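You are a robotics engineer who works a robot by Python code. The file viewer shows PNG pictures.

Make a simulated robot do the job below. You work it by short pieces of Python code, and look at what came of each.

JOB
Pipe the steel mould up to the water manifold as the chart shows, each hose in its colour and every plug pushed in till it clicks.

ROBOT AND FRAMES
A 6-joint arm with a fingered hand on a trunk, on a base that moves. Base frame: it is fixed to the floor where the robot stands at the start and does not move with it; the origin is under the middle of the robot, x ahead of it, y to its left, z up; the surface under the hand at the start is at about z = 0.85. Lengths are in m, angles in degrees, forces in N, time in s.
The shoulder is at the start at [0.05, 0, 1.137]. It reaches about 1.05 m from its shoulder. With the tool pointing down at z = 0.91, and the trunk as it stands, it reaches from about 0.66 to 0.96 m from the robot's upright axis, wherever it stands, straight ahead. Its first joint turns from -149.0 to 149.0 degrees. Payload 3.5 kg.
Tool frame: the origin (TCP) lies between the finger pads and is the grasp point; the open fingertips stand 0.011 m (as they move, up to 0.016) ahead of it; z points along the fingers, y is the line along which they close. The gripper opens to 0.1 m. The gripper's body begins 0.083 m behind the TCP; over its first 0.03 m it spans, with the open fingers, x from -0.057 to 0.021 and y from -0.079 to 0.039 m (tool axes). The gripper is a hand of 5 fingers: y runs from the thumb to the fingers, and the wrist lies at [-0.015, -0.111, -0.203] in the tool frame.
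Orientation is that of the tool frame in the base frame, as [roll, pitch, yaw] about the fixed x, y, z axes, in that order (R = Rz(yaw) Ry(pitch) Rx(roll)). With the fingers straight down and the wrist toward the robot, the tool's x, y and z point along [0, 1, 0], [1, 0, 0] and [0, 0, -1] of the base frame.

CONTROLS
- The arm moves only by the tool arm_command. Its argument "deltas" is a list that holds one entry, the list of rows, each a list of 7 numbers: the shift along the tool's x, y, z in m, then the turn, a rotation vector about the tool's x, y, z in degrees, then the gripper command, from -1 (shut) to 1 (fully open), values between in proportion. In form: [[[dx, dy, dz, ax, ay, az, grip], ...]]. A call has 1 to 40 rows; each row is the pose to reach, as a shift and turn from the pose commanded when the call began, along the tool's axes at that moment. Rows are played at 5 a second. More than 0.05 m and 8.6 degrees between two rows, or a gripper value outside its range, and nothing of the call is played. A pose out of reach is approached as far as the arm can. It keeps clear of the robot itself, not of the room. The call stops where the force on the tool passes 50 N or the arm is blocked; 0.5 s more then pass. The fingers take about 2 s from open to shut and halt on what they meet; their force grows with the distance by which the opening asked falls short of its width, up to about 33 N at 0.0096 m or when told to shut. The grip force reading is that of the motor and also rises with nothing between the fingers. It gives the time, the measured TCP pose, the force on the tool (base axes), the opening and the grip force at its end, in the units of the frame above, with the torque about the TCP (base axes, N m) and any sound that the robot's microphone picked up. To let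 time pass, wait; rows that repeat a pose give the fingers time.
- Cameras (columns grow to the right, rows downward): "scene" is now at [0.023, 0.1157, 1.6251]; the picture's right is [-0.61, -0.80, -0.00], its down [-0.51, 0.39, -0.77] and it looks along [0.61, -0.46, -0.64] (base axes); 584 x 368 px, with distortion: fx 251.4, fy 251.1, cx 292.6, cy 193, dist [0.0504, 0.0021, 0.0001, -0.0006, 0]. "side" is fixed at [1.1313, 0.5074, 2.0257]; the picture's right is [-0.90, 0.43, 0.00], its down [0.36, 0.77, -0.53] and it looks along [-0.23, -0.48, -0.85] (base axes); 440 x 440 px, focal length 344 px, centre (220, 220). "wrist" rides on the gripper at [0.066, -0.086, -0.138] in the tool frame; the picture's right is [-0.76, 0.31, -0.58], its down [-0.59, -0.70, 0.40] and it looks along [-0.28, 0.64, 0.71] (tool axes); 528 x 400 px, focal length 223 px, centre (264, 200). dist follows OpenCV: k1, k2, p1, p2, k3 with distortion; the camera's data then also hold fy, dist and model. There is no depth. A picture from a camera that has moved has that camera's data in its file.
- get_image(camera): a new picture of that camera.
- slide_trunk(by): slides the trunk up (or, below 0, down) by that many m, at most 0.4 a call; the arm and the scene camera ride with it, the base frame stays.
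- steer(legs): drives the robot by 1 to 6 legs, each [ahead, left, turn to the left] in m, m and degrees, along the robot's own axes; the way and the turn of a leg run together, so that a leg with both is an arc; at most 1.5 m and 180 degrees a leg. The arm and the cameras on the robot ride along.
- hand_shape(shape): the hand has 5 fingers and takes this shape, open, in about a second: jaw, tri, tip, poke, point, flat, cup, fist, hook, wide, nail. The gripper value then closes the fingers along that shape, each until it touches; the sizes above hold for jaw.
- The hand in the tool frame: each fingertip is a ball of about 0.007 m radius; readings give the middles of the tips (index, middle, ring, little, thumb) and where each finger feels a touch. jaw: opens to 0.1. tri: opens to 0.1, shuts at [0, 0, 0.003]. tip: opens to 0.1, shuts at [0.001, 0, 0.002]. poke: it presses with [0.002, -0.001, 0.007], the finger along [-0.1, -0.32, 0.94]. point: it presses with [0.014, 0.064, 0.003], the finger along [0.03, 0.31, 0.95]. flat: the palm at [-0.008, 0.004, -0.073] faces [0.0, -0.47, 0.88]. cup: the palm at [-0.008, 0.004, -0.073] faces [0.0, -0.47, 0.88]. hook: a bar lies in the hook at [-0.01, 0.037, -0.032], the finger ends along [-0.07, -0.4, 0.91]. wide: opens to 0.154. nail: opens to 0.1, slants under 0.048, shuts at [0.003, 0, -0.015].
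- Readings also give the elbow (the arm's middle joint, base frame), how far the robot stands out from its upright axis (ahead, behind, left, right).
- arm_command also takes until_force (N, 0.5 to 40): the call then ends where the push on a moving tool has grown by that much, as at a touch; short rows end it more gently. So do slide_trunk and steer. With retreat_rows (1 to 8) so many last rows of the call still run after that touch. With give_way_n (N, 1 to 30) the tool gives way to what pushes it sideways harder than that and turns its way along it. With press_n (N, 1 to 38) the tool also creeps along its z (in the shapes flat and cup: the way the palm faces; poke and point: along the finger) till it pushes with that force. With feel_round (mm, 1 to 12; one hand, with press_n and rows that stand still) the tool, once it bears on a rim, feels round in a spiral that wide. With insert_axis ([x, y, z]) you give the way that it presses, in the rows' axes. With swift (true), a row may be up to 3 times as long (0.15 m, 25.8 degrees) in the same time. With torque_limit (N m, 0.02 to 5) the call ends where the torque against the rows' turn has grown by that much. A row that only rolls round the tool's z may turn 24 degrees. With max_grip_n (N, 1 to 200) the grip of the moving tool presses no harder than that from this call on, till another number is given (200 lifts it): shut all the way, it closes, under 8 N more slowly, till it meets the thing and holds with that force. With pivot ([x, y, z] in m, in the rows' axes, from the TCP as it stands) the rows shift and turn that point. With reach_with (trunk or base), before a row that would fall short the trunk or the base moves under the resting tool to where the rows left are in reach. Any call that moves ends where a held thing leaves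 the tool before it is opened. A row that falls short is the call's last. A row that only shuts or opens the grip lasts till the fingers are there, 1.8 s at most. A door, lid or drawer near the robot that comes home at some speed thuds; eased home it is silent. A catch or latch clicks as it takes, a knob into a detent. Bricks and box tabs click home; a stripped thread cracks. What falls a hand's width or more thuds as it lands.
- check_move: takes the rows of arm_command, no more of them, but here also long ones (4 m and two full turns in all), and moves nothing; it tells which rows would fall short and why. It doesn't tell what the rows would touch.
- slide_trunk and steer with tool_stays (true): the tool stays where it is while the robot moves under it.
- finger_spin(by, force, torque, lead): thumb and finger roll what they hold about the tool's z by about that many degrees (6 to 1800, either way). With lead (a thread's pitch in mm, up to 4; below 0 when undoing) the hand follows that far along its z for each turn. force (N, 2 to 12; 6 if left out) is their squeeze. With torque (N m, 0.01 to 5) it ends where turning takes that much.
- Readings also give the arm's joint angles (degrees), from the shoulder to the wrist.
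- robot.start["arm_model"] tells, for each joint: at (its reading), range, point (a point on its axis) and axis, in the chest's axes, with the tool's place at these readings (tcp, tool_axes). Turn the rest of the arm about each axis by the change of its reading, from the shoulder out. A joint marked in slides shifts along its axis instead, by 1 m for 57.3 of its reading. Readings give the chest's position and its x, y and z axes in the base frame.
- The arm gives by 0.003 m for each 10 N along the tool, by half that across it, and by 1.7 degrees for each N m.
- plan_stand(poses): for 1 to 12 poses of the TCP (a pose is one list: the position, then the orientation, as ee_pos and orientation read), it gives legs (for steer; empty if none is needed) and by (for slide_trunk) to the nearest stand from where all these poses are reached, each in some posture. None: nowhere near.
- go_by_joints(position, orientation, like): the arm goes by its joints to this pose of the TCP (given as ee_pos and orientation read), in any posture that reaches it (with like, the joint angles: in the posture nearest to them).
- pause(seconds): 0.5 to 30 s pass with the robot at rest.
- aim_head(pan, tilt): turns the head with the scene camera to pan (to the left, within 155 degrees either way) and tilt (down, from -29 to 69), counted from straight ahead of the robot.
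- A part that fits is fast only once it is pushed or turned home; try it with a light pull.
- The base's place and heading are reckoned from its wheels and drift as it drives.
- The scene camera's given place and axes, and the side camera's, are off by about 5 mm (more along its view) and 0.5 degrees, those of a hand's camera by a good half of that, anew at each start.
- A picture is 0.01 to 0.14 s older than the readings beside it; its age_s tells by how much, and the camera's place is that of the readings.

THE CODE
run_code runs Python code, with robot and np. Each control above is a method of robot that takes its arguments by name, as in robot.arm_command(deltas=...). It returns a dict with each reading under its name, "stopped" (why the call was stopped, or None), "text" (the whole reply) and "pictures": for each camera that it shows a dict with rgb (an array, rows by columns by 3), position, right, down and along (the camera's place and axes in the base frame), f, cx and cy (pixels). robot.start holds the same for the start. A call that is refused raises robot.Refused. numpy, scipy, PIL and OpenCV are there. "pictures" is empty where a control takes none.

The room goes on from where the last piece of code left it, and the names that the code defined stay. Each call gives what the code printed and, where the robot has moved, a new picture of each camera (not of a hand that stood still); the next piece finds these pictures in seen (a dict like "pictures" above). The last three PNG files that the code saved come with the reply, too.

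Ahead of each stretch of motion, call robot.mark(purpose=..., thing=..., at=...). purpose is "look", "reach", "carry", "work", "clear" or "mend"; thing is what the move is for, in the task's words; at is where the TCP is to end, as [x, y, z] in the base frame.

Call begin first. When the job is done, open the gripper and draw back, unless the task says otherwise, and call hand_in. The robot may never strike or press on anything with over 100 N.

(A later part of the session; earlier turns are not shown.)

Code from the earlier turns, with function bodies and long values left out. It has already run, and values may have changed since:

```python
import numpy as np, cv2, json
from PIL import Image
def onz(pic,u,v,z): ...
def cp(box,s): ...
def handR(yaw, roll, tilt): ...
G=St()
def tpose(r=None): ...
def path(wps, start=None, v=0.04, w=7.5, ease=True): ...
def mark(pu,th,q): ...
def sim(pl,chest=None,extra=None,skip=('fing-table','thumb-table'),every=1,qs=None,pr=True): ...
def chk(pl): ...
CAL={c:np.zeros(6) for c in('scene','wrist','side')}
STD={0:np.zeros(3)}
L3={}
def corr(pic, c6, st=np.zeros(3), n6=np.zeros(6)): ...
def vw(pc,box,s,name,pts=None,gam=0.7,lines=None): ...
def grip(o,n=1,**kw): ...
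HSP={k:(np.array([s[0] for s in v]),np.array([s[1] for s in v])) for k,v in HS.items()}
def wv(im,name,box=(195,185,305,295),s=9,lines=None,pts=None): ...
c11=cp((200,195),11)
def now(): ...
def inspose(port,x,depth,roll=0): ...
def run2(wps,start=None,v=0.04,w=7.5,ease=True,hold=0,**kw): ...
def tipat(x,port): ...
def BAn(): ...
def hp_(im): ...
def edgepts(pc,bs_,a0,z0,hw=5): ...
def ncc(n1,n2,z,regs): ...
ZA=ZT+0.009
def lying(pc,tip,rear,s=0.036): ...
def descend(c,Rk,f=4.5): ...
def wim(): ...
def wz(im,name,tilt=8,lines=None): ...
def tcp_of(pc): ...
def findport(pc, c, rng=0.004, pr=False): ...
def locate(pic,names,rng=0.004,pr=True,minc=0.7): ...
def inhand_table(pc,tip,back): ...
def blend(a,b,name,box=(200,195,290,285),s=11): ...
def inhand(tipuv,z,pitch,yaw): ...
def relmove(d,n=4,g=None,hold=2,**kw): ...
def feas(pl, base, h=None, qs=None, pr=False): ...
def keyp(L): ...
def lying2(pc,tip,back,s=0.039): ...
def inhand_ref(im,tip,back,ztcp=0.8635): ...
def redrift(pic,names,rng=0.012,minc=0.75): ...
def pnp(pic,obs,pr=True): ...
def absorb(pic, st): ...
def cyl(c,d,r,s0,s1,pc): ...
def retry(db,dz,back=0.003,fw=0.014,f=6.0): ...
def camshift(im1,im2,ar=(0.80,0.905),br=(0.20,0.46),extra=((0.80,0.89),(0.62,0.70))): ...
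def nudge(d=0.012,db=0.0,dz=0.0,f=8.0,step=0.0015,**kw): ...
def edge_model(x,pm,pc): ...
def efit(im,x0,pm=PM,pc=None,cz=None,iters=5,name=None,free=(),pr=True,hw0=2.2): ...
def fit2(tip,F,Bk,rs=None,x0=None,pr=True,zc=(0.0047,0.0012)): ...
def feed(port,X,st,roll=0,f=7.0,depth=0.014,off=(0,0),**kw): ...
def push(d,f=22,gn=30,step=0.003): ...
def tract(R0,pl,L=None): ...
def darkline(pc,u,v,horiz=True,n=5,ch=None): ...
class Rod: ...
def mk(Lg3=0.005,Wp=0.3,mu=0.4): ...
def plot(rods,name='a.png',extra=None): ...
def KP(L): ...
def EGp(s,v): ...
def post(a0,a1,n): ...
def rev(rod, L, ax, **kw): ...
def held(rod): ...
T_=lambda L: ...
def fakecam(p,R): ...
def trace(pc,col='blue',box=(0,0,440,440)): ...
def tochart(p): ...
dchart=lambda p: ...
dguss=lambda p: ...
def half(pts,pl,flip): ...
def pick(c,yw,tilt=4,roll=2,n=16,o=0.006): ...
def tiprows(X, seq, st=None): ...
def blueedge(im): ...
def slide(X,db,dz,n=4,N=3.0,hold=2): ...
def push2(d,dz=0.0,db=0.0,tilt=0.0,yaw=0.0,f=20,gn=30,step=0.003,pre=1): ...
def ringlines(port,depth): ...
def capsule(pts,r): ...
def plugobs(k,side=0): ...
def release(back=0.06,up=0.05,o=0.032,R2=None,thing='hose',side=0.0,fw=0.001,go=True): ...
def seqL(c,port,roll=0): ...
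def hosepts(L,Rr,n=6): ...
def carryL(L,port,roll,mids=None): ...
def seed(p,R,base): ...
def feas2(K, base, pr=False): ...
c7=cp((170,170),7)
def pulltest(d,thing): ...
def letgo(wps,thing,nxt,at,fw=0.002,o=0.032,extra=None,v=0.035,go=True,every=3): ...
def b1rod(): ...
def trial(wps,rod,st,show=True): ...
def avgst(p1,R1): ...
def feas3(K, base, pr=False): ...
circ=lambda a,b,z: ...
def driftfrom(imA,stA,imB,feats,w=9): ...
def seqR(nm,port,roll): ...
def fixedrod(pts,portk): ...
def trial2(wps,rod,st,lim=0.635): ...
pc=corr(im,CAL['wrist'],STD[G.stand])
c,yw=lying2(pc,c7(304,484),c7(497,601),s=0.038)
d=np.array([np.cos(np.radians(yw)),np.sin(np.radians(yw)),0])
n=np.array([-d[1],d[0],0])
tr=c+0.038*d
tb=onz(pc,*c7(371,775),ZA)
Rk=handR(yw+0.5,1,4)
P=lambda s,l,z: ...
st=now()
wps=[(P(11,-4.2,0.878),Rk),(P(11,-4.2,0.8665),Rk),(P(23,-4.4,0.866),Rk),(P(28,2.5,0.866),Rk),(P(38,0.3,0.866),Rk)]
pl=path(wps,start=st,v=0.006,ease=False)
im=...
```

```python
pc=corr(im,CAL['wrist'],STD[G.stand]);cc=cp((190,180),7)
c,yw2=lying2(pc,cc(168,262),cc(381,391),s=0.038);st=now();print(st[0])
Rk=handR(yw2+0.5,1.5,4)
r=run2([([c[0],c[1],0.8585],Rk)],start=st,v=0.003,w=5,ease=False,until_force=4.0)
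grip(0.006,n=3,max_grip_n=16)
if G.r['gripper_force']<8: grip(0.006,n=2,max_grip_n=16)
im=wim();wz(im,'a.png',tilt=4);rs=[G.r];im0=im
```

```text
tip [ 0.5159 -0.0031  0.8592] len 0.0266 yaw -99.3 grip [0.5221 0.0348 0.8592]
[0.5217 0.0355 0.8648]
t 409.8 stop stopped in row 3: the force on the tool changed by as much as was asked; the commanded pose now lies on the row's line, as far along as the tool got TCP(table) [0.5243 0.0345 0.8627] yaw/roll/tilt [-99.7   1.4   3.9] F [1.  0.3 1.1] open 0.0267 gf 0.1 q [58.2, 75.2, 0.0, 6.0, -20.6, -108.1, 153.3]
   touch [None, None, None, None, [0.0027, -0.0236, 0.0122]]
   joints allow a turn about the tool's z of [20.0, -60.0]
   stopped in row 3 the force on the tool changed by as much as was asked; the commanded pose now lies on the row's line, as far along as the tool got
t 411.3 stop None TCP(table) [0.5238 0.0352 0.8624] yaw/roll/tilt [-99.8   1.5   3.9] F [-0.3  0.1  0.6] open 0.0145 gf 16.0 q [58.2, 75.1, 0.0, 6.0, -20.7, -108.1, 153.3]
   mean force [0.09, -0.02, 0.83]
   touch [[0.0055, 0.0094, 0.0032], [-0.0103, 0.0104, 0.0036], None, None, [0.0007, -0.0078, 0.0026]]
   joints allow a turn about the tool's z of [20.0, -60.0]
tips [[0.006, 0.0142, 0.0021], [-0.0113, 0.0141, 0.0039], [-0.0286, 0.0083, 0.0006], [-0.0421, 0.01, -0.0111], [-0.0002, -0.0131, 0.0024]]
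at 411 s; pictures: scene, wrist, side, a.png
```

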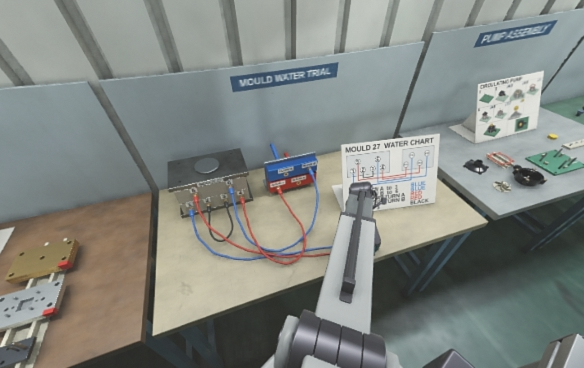

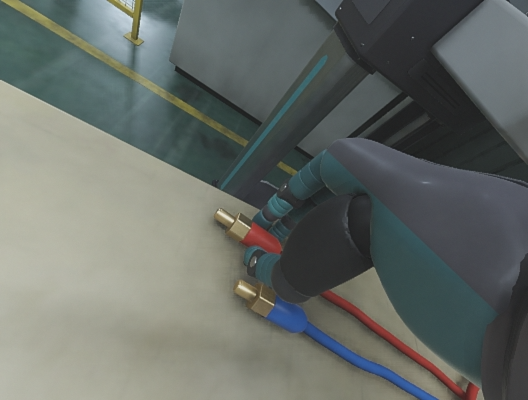

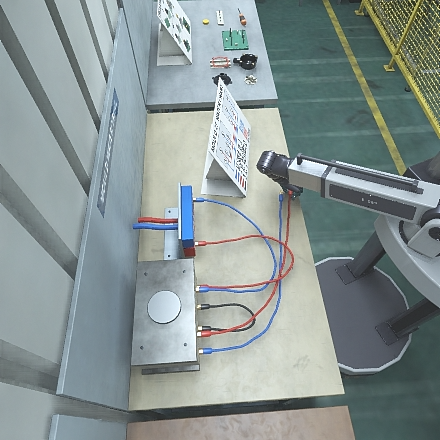

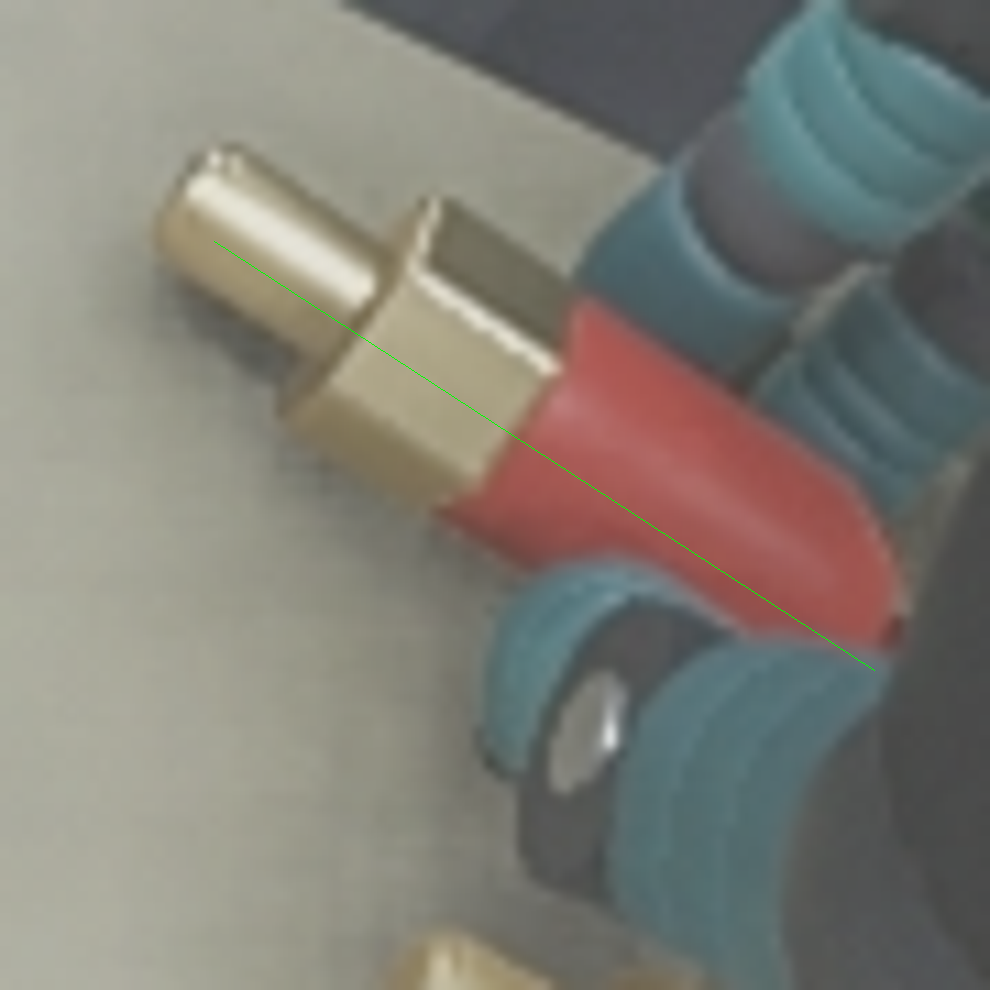

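```python
Xr=inhand_ref(im,c11(187,187),c11(508,403))
x=fit2(np.array(c11(187,187)),T_([(436,195),(411,270),(325,390),(280,412)]),T_([(577,292),(562,372),(475,490),(436,512)]),rs)
fbh=capsule([[0.885,0.126,0.965],[0.83,0.128,0.958],[0.78,0.138,0.94],[0.73,0.16,0.91],[0.68,0.20,0.872]],0.004);fbp=capsule([[0.925,0.1268,0.966],[0.889,0.1268,0.966]],0.0098)
sd=corr(seen['side'],CAL['side']);sc=corr(seen['scene'],CAL['scene'],STD[G.stand]);LL=[[[0.885,0.126,0.965],[0.83,0.128,0.958],[0.78,0.138,0.94],[0.73,0.16,0.91],[0.68,0.20,0.872]]]
vw(sd,(180,170,320,370),5,'a.png',{},lines=LL);vw(sc,(180,150,350,280),6,'b.png',{},lines=LL)
st=now();ROLL=5;X=Xr;port=L3['RB'].copy();pe,Re=inspose(port,X,0.015,ROLL)
wps=[([0.528,0.043,0.915],handR(-95,0,10)),([0.62,0.09,1.0],handR(-62,0,18)),([0.73,0.18,1.01],handR(-25,2,20)),([0.81,0.195,0.955],handR(-5,ROLL,16)),([0.835,0.179,0.90],handR(1,ROLL,14))]
r2pts=[[0.525,0.054,0.859],[0.55,0.18,0.854],[0.59,0.32,0.856],[0.65,0.45,0.87],[0.73,0.55,0.91],[0.81,0.61,0.95]]
sn=trial2(wps,fixedrod(r2pts,'p5'),st);plot(sn,'c.png')
pl=path(wps,start=st,v=0.03,w=6);sim(pl+path([(pe,Re)],start=pl[-1][:2],v=0.015),every=2,extra={'FBh':fbh,'FBp':fbp,'RA':plugobs('RA',-1)});ok=chk(pl+[(pe,Re,0),(pe+[0.012,0,0],Re,0)])
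```

```text
in hand [0.039  0.0026 0.0071 3.9543 0.8423 0.    ]
tip [0.0389 0.0028 0.0076] pitch,yaw,roll [ 5.6  1.5 19.8] centre [0.0018 0.0038] cost 16.5 sig [0.0008 0.964  0.7342]
3 [0.532 0.046 0.926] amin 0.534 low front pt [0.565 0.235 0.87 ] M(tool) [-0.001  0.018  0.008]
6 [0.575 0.067 0.978] amin 0.56 low front pt [0.586 0.299 0.87 ] M(tool) [-0.001  0.025  0.01 ]
9 [0.627 0.095 1.001] amin 0.578 low front pt [0.593 0.339 0.865] M(tool) [-0.001  0.026  0.009]
12 [0.674 0.14  1.007] amin 0.578 low front pt [0.582 0.36  0.864] M(tool) [-0.     0.025  0.006]
15 [0.726 0.179 1.01 ] amin 0.587 low front pt [0.587 0.365 0.865] M(tool) [-0.     0.024  0.007]
18 [0.795 0.194 0.972] amin 0.608 low front pt [0.608 0.389 0.855] M(tool) [-0.001  0.02   0.017]
21 [0.832 0.183 0.91 ] amin 0.622 low front pt [0.622 0.404 0.853] M(tool) [-0.002  0.009  0.025]
22 [0.835 0.179 0.9  ] amin 0.624 low front pt [0.624 0.401 0.853] M(tool) [-0.002  0.007  0.026]
0 [0.523 0.037 0.877] [  58.   76.    5.  -22. -108.  153.] 0.0 [('palm-table', 0.079), ('wrist-table', 0.1287)]
2 [0.532 0.046 0.926] [  54.   81.    4.  -27. -108.  151.] 0.0 [('palm-table', 0.1226), ('thumb-chart', 0.1537)]
4 [0.557 0.059 0.963] [  49.   84.    3.  -32. -106.  144.] 0.0 [('thumb-chart', 0.1542), ('palm-table', 0.1565)]
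6 [0.593 0.076 0.99 ] [  44.   87.    2.  -36. -104.  139.] 0.0 [('thumb-FBh', 0.1432), ('thumb-chart', 0.1462)]
8 [0.627 0.095 1.001] [  40.   88.    2.  -39. -100.  134.] 0.0 [('thumb-FBh', 0.1216), ('thumb-chart', 0.1345)]
10 [0.659 0.124 1.006] [ 35.  88.   2. -41. -96. 129.] 0.0 [('thumb-FBh', 0.0975), ('fing-FBh', 0.123)]
12 [0.691 0.156 1.009] [ 31.  88.   2. -42. -91. 124.] 0.0 [('thumb-FBh', 0.0845), ('fing-FBh', 0.0975)]
14 [0.726 0.179 1.01 ] [ 28.  88.   2. -43. -85. 118.] 0.0 [('fing-FBh', 0.078), ('thumb-FBh', 0.0828)]
16 [0.771 0.19  0.992] [ 27.  86.   3. -44. -79. 111.] 0.0 [('fing-FBh', 0.0488), ('thumb-FBh', 0.0723)]
18 [0.812 0.195 0.952] [ 27.  82.   5. -44. -71. 104.] 0.0 [('fing-FBh', 0.0244), ('fing-FBp', 0.0676)]
20 [0.832 0.183 0.91 ] [ 29.  78.   6. -44. -65. 101.] 0.0 [('fing-FBh', -0.0035), ('palm-FBh', 0.0234)]
22 [0.841 0.179 0.9  ] [ 29.  78.   7. -44. -65. 100.] 0.0 [('fing-FBh', -0.0015), ('palm-FBh', 0.0133)]
24 [0.864 0.179 0.9  ] [ 28.  79.   9. -44. -69.  97.] 0.0 [('fing-FBh', 0.0051), ('palm-FBh', 0.0151)]
26 [0.888 0.179 0.9  ] [ 28.  80.  11. -43. -73.  95.] 0.0 [('fing-FBp', 0.008), ('fing-FBh', 0.0112)]
28 [0.901 0.179 0.9  ] [ 28.  80.  12. -43. -75.  94.] 0.0 [('palm-manif', 0.0058), ('thumb-manif', 0.0068)]
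worst [('fing-FBh', -0.0035), ('palm-manif', 0.0058), ('thumb-manif', 0.0068), ('fing-manif', 0.0077), ('fing-FBp', 0.008)]
every row is in reach
at 411 s; pictures: scene, wrist, side, a.png, b.png, c.png
```

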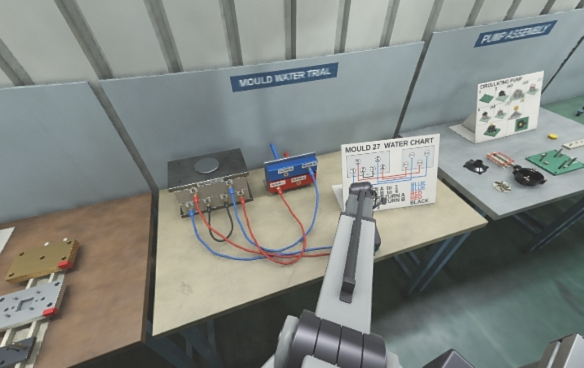

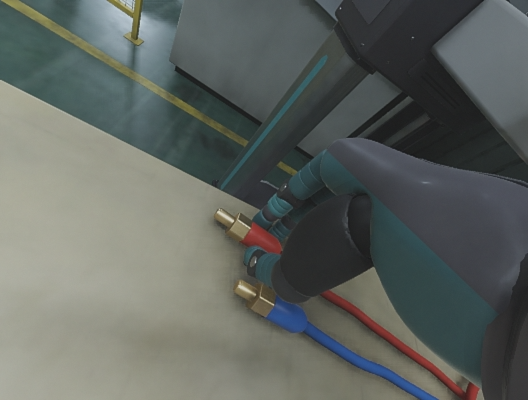

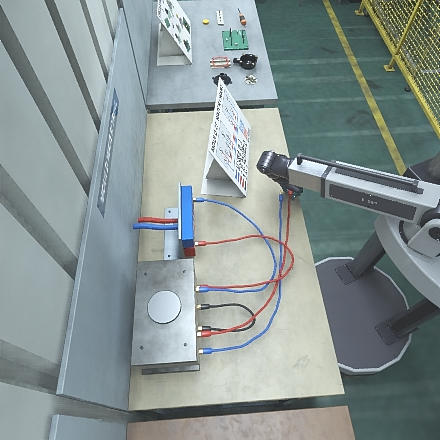

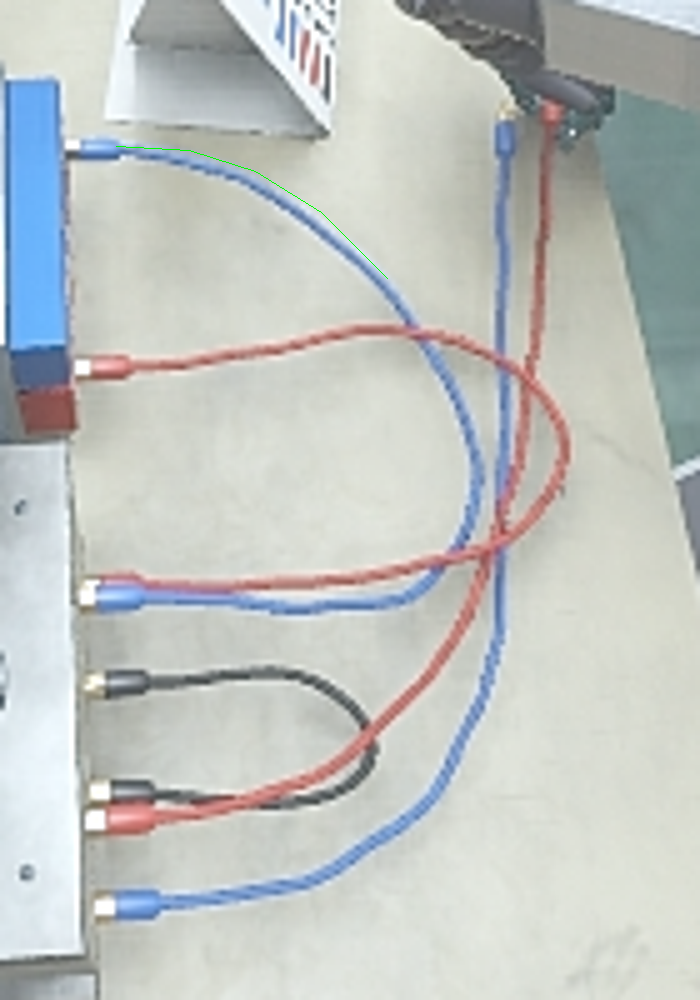

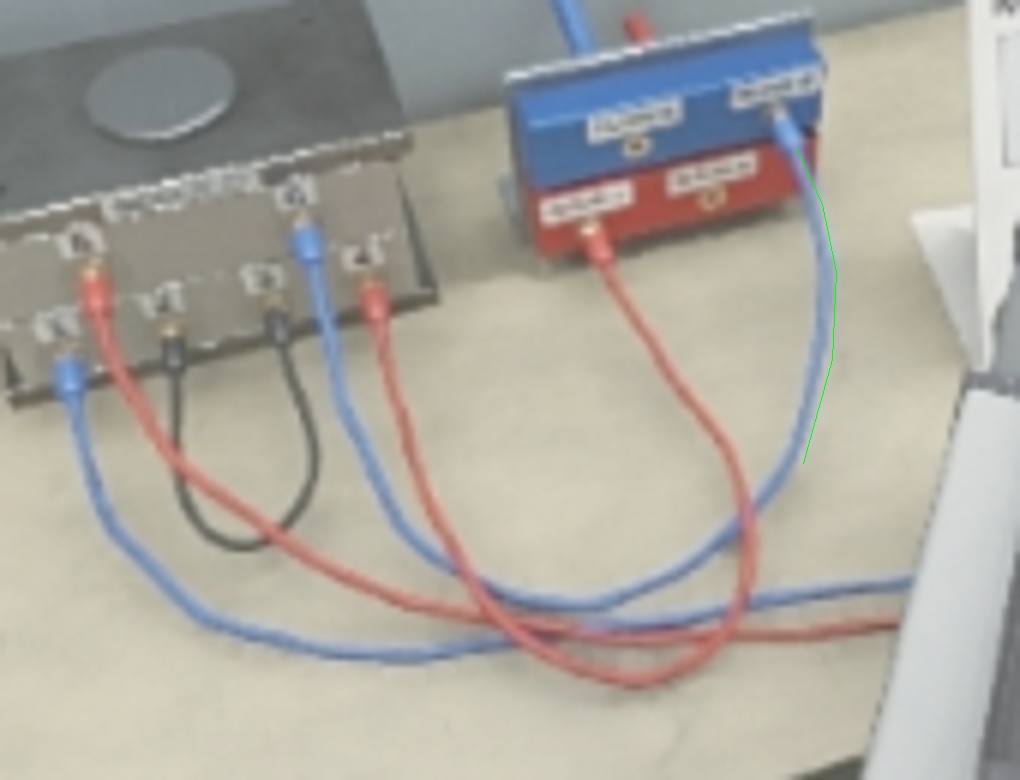

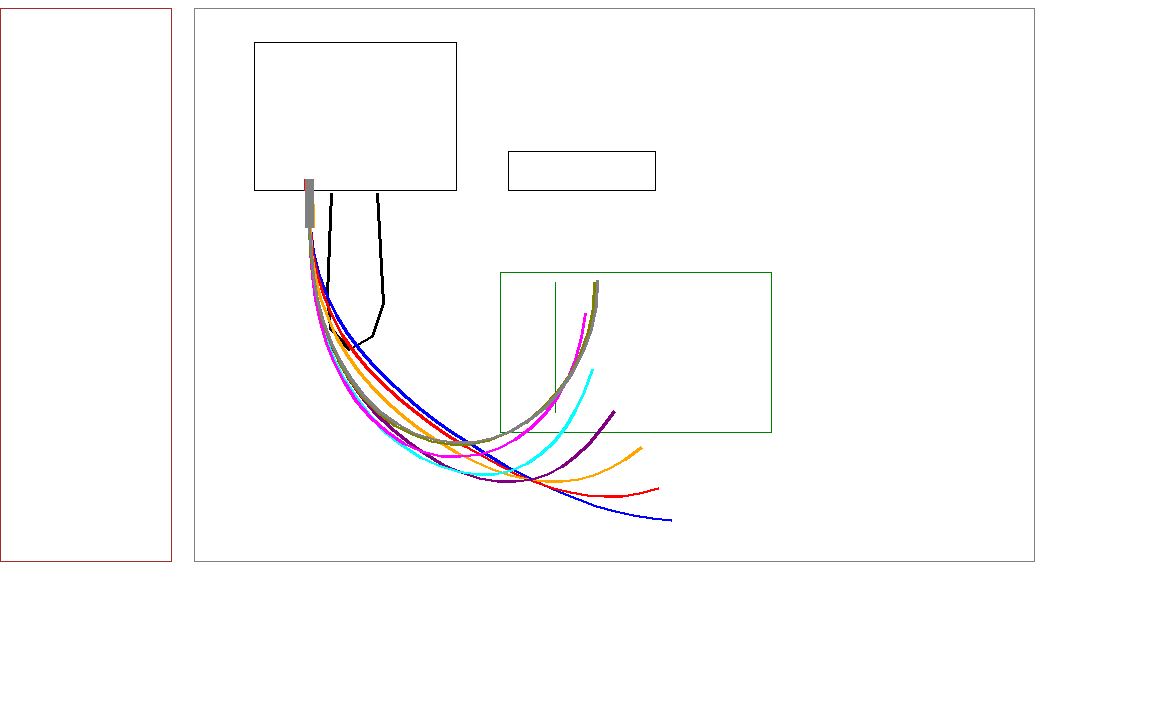

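```python
fbh=capsule([[0.885,0.127,0.965],[0.83,0.134,0.957],[0.78,0.146,0.938],[0.73,0.168,0.908],[0.68,0.208,0.872]],0.004)
wps=[([0.528,0.043,0.915],handR(-95,0,10)),([0.62,0.09,1.0],handR(-62,0,18)),([0.73,0.18,1.01],handR(-27,2,20)),([0.815,0.205,0.955],handR(-8,ROLL,16)),([0.838,0.197,0.90],handR(-3,ROLL,14))]
pl=path(wps,start=st,v=0.03,w=6);p1,R1=inspose(port,X,-0.011,ROLL);sim(pl[-4:]+path([(p1,R1),(pe,Re)],start=pl[-1][:2],v=0.012),every=1,extra={'FBh':fbh,'FBp':fbp,'RA':plugobs('RA',-1)});ok=chk(pl)
if ok:
    mark('carry','second red hose plug to RETURN B',pe);r=run2(wps,start=st,v=0.03,w=6,hold=2);rs=[r];im=wim();wz(im,'a.png',tilt=5);blend(im0,im,'b.png')
```

```text
0 [0.815 0.205 0.955] [ 26.  83.   6. -45. -74. 108.] 0.0 [('fing-FBh', 0.03), ('thumb-RA', 0.0668)]
1 [0.828 0.203 0.932] [ 26.  81.   6. -45. -72. 107.] 0.0 [('fing-FBh', 0.0138), ('thumb-RA', 0.0491)]
2 [0.835 0.199 0.911] [ 26.  79.   7. -45. -69. 106.] 0.0 [('fing-FBh', 0.004), ('palm-FBh', 0.0343)]
3 [0.838 0.197 0.9  ] [ 27.  78.   7. -45. -68. 105.] 0.0 [('fing-FBh', 0.0064), ('palm-FBh', 0.0256)]
4 [0.842 0.194 0.9  ] [ 27.  78.   8. -45. -69. 104.] 0.0 [('fing-FBh', 0.0052), ('palm-FBh', 0.023)]
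5 [0.851 0.187 0.9  ] [ 27.  79.   8. -44. -70. 101.] 0.0 [('fing-FBh', 0.0026), ('palm-FBh', 0.0182)]
6 [0.86  0.182 0.9  ] [ 28.  79.   9. -44. -72.  98.] 0.0 [('fing-FBh', 0.0015), ('palm-FBh', 0.0147)]
7 [0.87 0.18 0.9 ] [ 28.  79.  10. -43. -73.  95.] 0.0 [('fing-FBh', 0.0014), ('palm-FBh', 0.013)]
8 [0.879 0.179 0.9  ] [ 28.  80.  11. -43. -74.  94.] 0.0 [('fing-FBh', 0.0042), ('fing-FBp', 0.0087)]
9 [0.889 0.179 0.9  ] [ 28.  80.  12. -43. -74.  94.] 0.0 [('fing-FBh', 0.0062), ('fing-FBp', 0.0082)]
10 [0.897 0.179 0.9  ] [ 28.  80.  12. -43. -74.  94.] 0.0 [('fing-FBh', 0.0076), ('fing-FBp', 0.0082)]
11 [0.901 0.179 0.9  ] [ 28.  80.  12. -43. -75.  94.] 0.0 [('palm-manif', 0.0058), ('thumb-manif', 0.0068)]
worst [('fing-FBh', 0.0014), ('palm-manif', 0.0058), ('thumb-manif', 0.0068), ('fing-manif', 0.0077), ('fing-FBp', 0.0082)]
every row is in reach
t 416.0 stop None TCP(table) [0.8401 0.1972 0.9025] yaw/roll/tilt [-2.8  4.9 14.2] F [-0.3 -1.1  0. ] open 0.0138 gf 15.9 q [26.6, 77.9, 0.0, 7.2, -45.0, -68.1, 105.3]
   mean force [-0.56, 0.62, -0.72]
   touch [[0.007, 0.01, 0.0036], [-0.0097, 0.0106, 0.0033], None, None, [0.0002, -0.008, 0.0024]]
   joints allow a turn about the tool's z of [90.0, -60.0]
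at 416 s; pictures: scene, wrist, side, a.png, b.png
```

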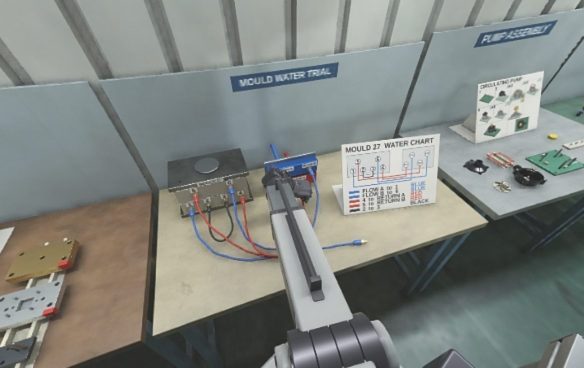

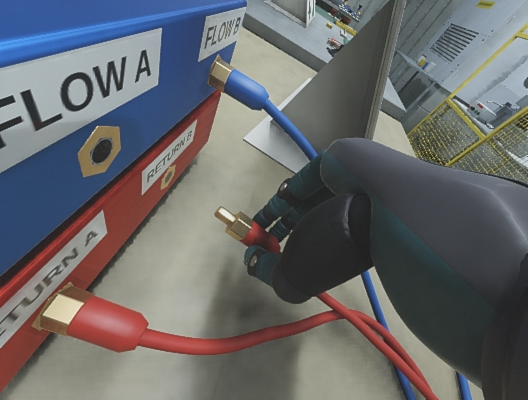

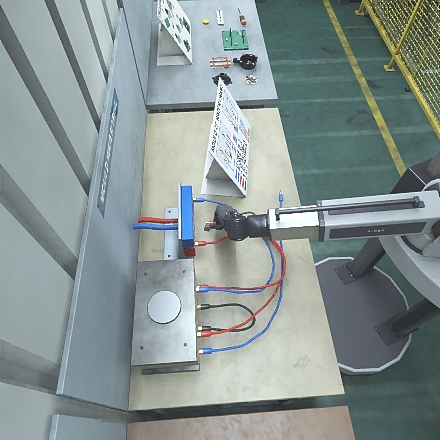

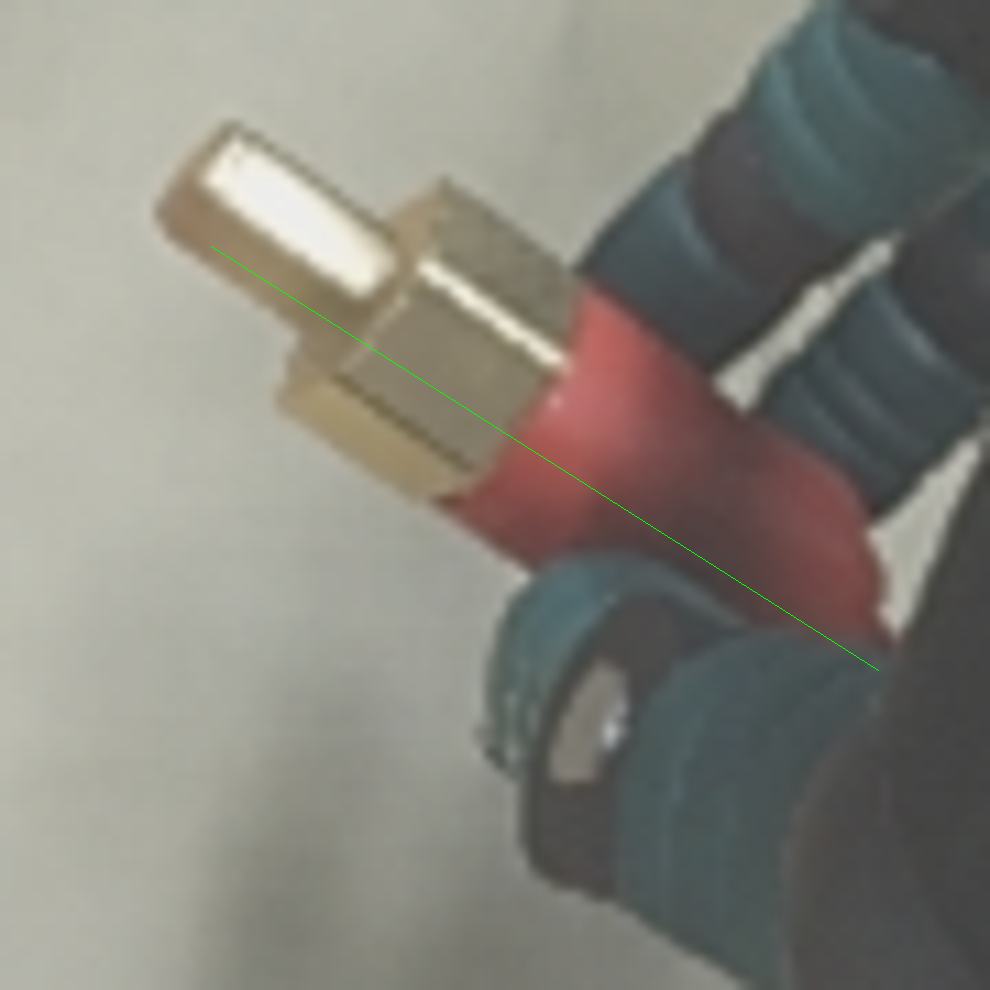

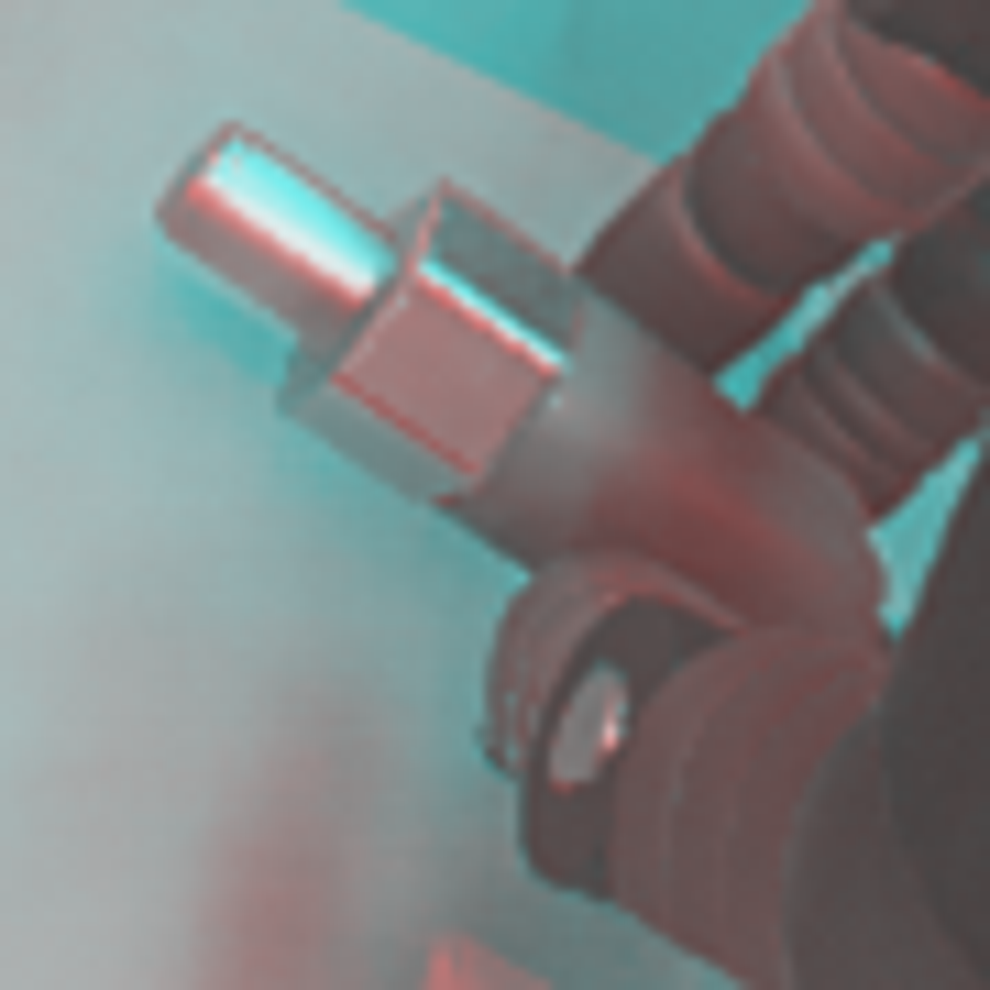

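```python
x=fit2(np.array(c11(188,166)),T_([(445,178),(415,262),(337,372),(278,403)]),T_([(580,277),(570,367),(480,475),(428,502)]),rs,zc=(0.0039,0.0010))
pc=locate(im,['RB','FA'],rng=0.006,minc=0.6);print(tcp_of(pc)[0],now()[0],tpose()[0])
cv=vw(pc,(25,45,285,355),3,'a.png',{k:L3[k] for k in('RB','FA')},lines=ringlines(L3['FB'],0.0135)[:2]+ringlines(L3['RA'],0.0135)[:2])
vw(pc,(140,150,200,205),14,'b.png',{k:L3[k] for k in('RB',)})
```

```text
tip [0.0399 0.0023 0.0048] pitch,yaw,roll [ 2.3  0.7 21.1] centre [0.0018 0.0032] cost 14.2 sig [0.0008 0.9698 0.7348]
port [0.925 0.177 0.895] shift [-0.38  0.  ] ncc 0.98
port [0.925 0.237 0.966] shift [0.27 1.4 ] ncc 0.86
pnp shift mm [ 0.7 -0.4 -1.2] deg [-0.1   0.02 -0.01] res [ 0.1  0.6 -0.  -0.3]
[0.8394 0.1983 0.9026] [0.8398 0.1977 0.9016] [0.8401 0.1972 0.9025]
at 419 s; pictures: a.png, b.png
```

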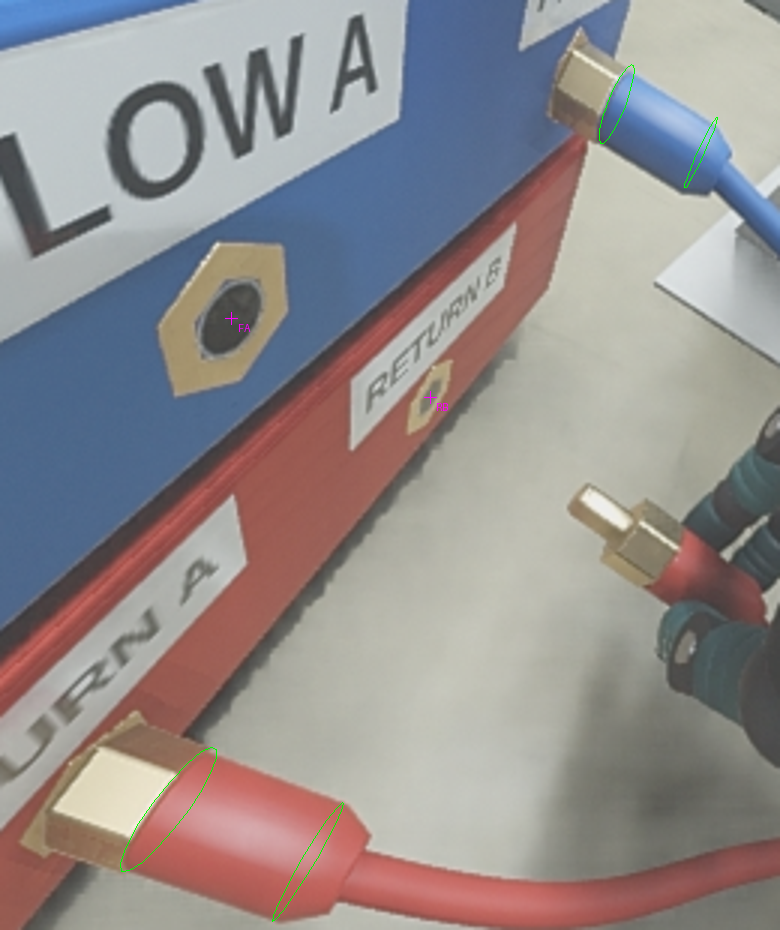

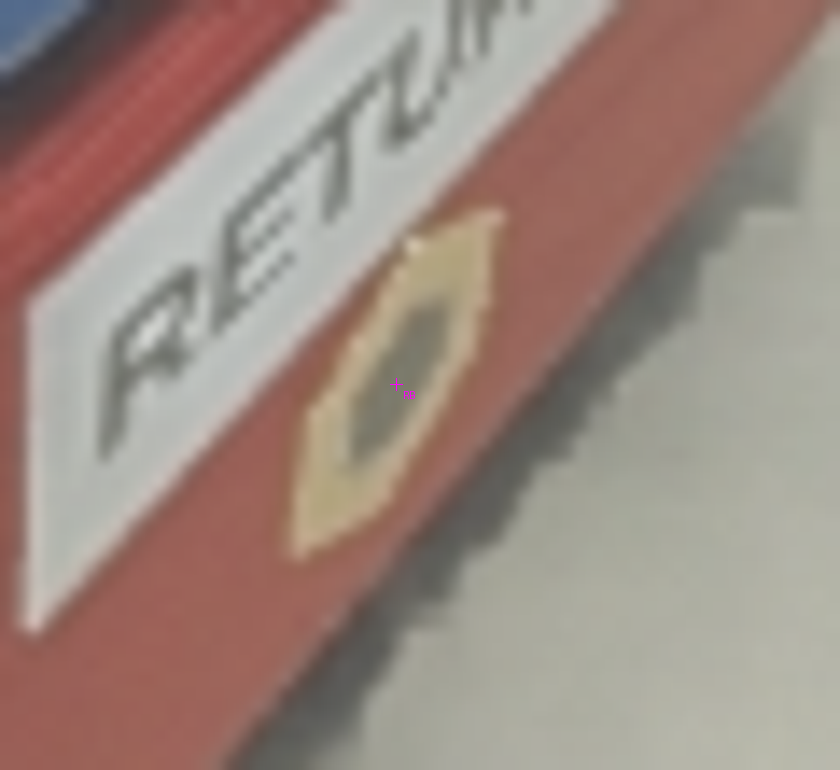

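```python
X=inhand(c11(188,166),0.0044,1.7,0.0)
dcam=tcp_of(pc)[0]-now()[0];ray_=L3['RB']-pc['position'];ray_/=np.linalg.norm(ray_);port=L3['RB']-dcam+0.0014*ray_;print(ray_,port)
p1,R1=inspose(port,X,-0.011,ROLL);st=now()
pe,Re=inspose(port+dcam,X,0.015,ROLL);full=path([(p1,R1),(pe,Re)],start=st,v=0.012,w=4);sim(full,pr=False,extra={'FBh':fbh,'FBp':fbp});chk(full+[(pe+[0.011,0,0],Re,G.grip)])
im1=im
r=run2([(p1,R1)],start=st,v=0.012,w=4,hold=2);rs=[r];tipat(X,port);im=wim();blend(im1,im,'b.png');wz(im,'a.png',tilt=5)
```

```text
in hand [0.0401 0.0022 0.0044 1.7    0.     0.    ]
[ 0.2683 -0.6092 -0.7463] [0.926  0.1753 0.8933]
worst [('fing-FBh', 0.0016), ('palm-manif', 0.0037), ('cam-manif', 0.0042), ('thumb-manif', 0.0044), ('fing-manif', 0.0085)]
every row is in reach
t 423.8 stop None TCP(table) [0.875  0.1779 0.8957] yaw/roll/tilt [-0.2  5.1  1.6] F [-0.5  0.4 -1.4] open 0.0139 gf 15.9 q [27.8, 79.5, 0.0, 11.3, -43.1, -76.7, 93.2]
   mean force [-0.33, 0.47, -0.61]
   touch [[0.0066, 0.0099, 0.0028], [-0.0097, 0.0094, 0.0038], None, None, [0.0004, -0.0066, 0.0026]]
   joints allow a turn about the tool's z of [90.0, -230.0]
tip-port (mm) [-10.8   0.1   0.6] axis [ 1.    -0.004 -0.004]
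at 424 s; pictures: scene, wrist, side, b.png, a.png
```

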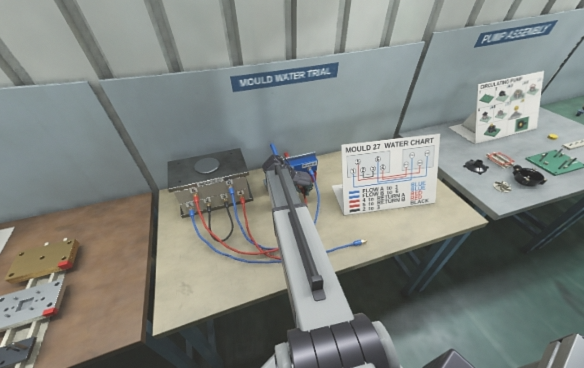

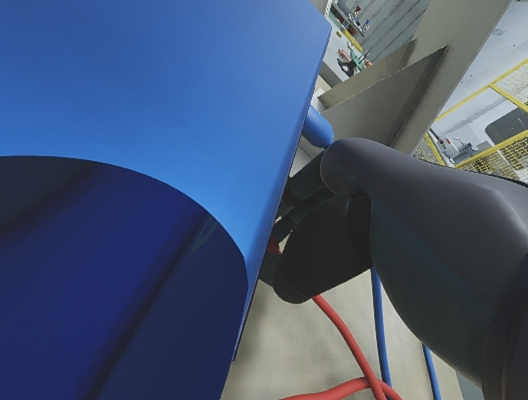

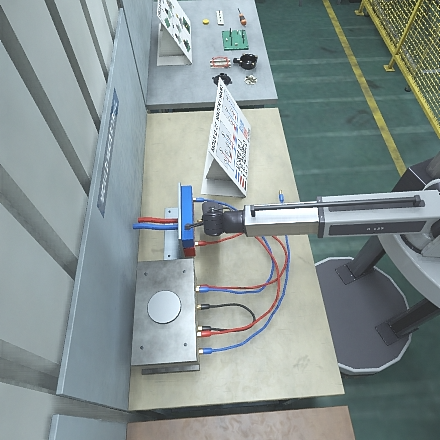

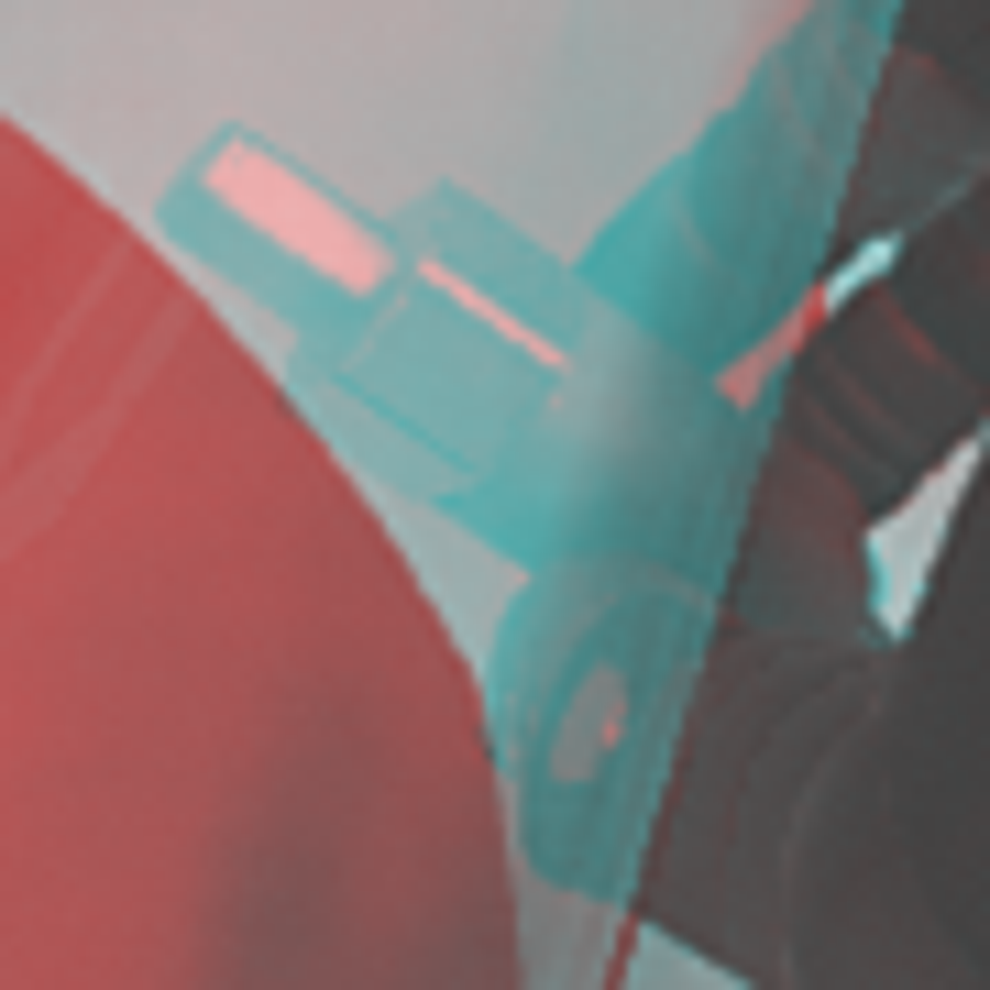

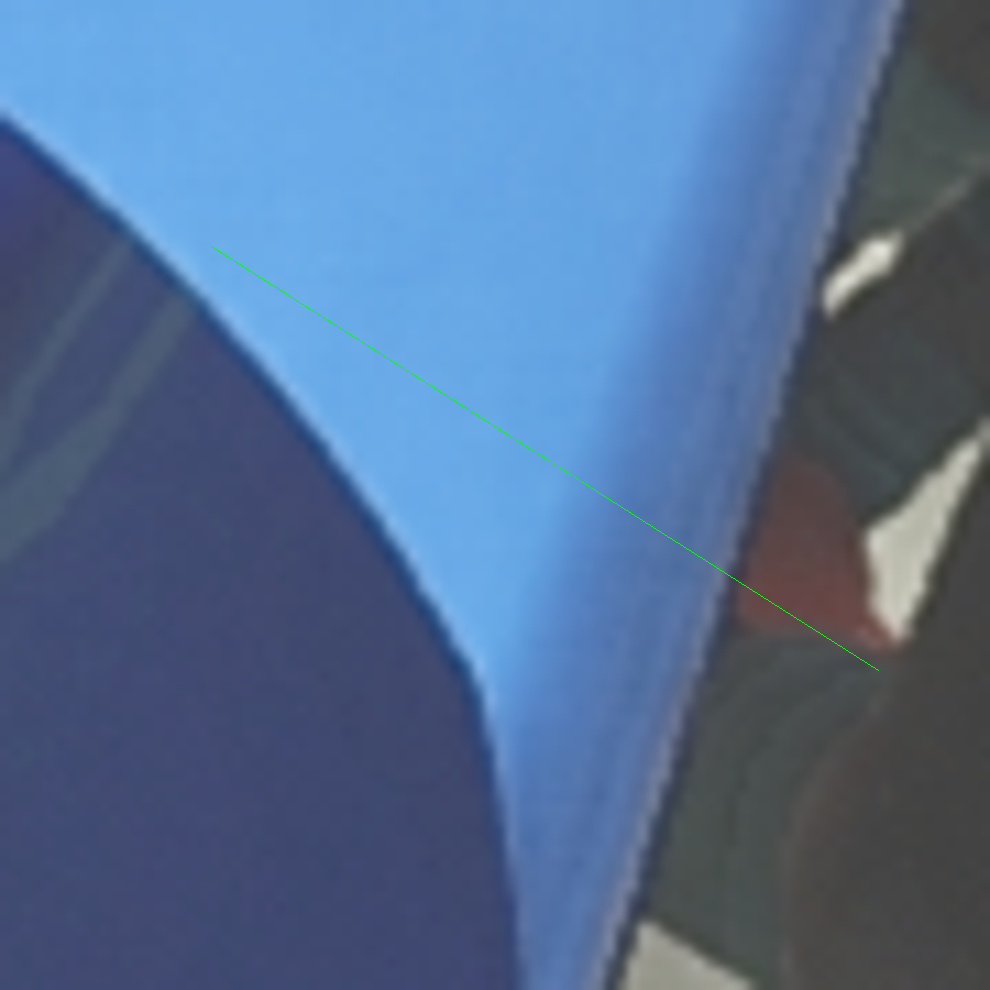

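```python
def edge_u(img,v,u0,u1):
    row=img['rgb'][v].astype(float)[:,1];seg=row[u0:u1];lo=np.median(seg[:2]);k=np.argmax(seg);hi=seg[k];h=(lo+hi)/2
    i=0
    while seg[i+1]<h: i+=1
    return u0+i+(h-seg[i])/(seg[i+1]-seg[i])
im2=wim()
for v in range(241,252): 
    try: print(v,[round(edge_u(i_,v,276,285),2) for i_ in(im0,im1,im,im2)])
    except Exception as e: print(v,e)
A=[Image.fromarray(((i_['rgb']/255.)**0.6*255).astype(np.uint8)).crop((262,228,292,260)).resize((390,416),Image.BICUBIC) for i_ in(im0,im1,im2)]
o=Image.new('RGB',(1170,416));[o.paste(a,(390*i,0)) for i,a in enumerate(A)];o.save('a.png')
print(HSP['cam'])
```

```text
241 [np.float64(277.39), np.float64(281.1), np.float64(281.25), np.float64(281.26)]
242 [np.float64(278.04), np.float64(279.79), np.float64(279.65), np.float64(279.64)]
243 [np.float64(278.21), np.float64(278.48), np.float64(278.46), np.float64(278.46)]
244 [np.float64(278.41), np.float64(278.78), np.float64(278.32), np.float64(278.34)]
245 [np.float64(279.23), np.float64(279.36), np.float64(278.48), np.float64(278.49)]
246 [np.float64(279.47), np.float64(279.77), np.float64(278.71), np.float64(278.73)]
247 [np.float64(280.0), np.float64(280.17), np.float64(279.04), np.float64(279.06)]
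248 [np.float64(280.2), np.float64(280.18), np.float64(279.07), np.float64(279.09)]
249 [np.float64(280.28), np.float64(280.04), np.float64(278.81), np.float64(278.8)]
250 [np.float64(280.3), np.float64(279.53), np.float64(279.06), np.float64(279.03)]
251 [np.float64(278.56), np.float64(280.01), np.float64(279.67), np.float64(279.68)]
(array([[ 0.071 , -0.0975, -0.151 ],
       [ 0.0763, -0.0912, -0.1546],
       [ 0.0657, -0.1038, -0.1474],
       [ 0.066 , -0.086 , -0.138 ],
       [ 0.071 , -0.0975, -0.151 ],
       [ 0.0557, -0.0919, -0.1507],
       [ 0.0405, -0.0862, -0.1505],
       [ 0.0253, -0.0806, -0.1502],
       [ 0.01  , -0.075 , -0.15  ]]), array([0.013, 0.011, 0.011, 0.005, 0.007, 0.007, 0.007, 0.007, 0.007]))
at 424 s; pictures: a.png
```

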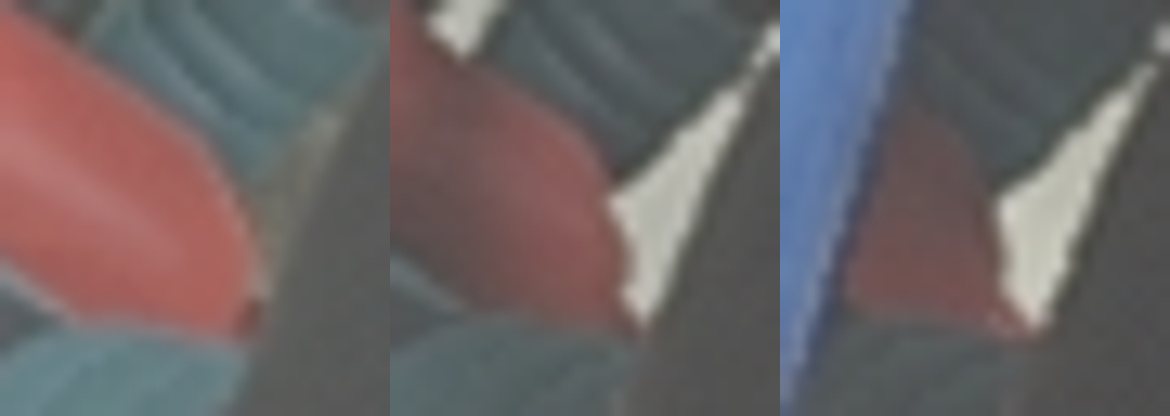

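```python
st=avgst(p1,R1);pl_=p1+[-0.016,0.004,0.001];Rl=handR(0,4,10)
mark('look','second red hose plug in the hand',pl_)
r=run2([(pl_,Rl)],start=st,v=0.012,w=4,hold=2);rs=[r];im=wim();blend(im1,im,'b.png');wz(im,'a.png',tilt=5)
print([round(edge_u(im,v,276,285),2) for v in range(245,251)])
```

```text
t 425.3 stop None TCP(table) [0.8593 0.1817 0.8966] yaw/roll/tilt [-0.1  4.1  9.9] F [ 0.4 -0.4 -1.4] open 0.0139 gf 16.2 q [28.3, 78.6, 0.0, 8.8, -42.9, -68.8, 98.5]
   mean force [0.65, 0.08, -0.26]
   touch [[0.0067, 0.0095, 0.0033], [-0.0097, 0.0103, 0.004], None, None, [0.0002, -0.0074, 0.002]]
   joints allow a turn about the tool's z of [90.0, -240.0]
[np.float64(278.6), np.float64(279.03), np.float64(279.15), np.float64(279.1), np.float64(278.86), np.float64(279.34)]
at 425 s; pictures: scene, wrist, side, b.png, a.png
```

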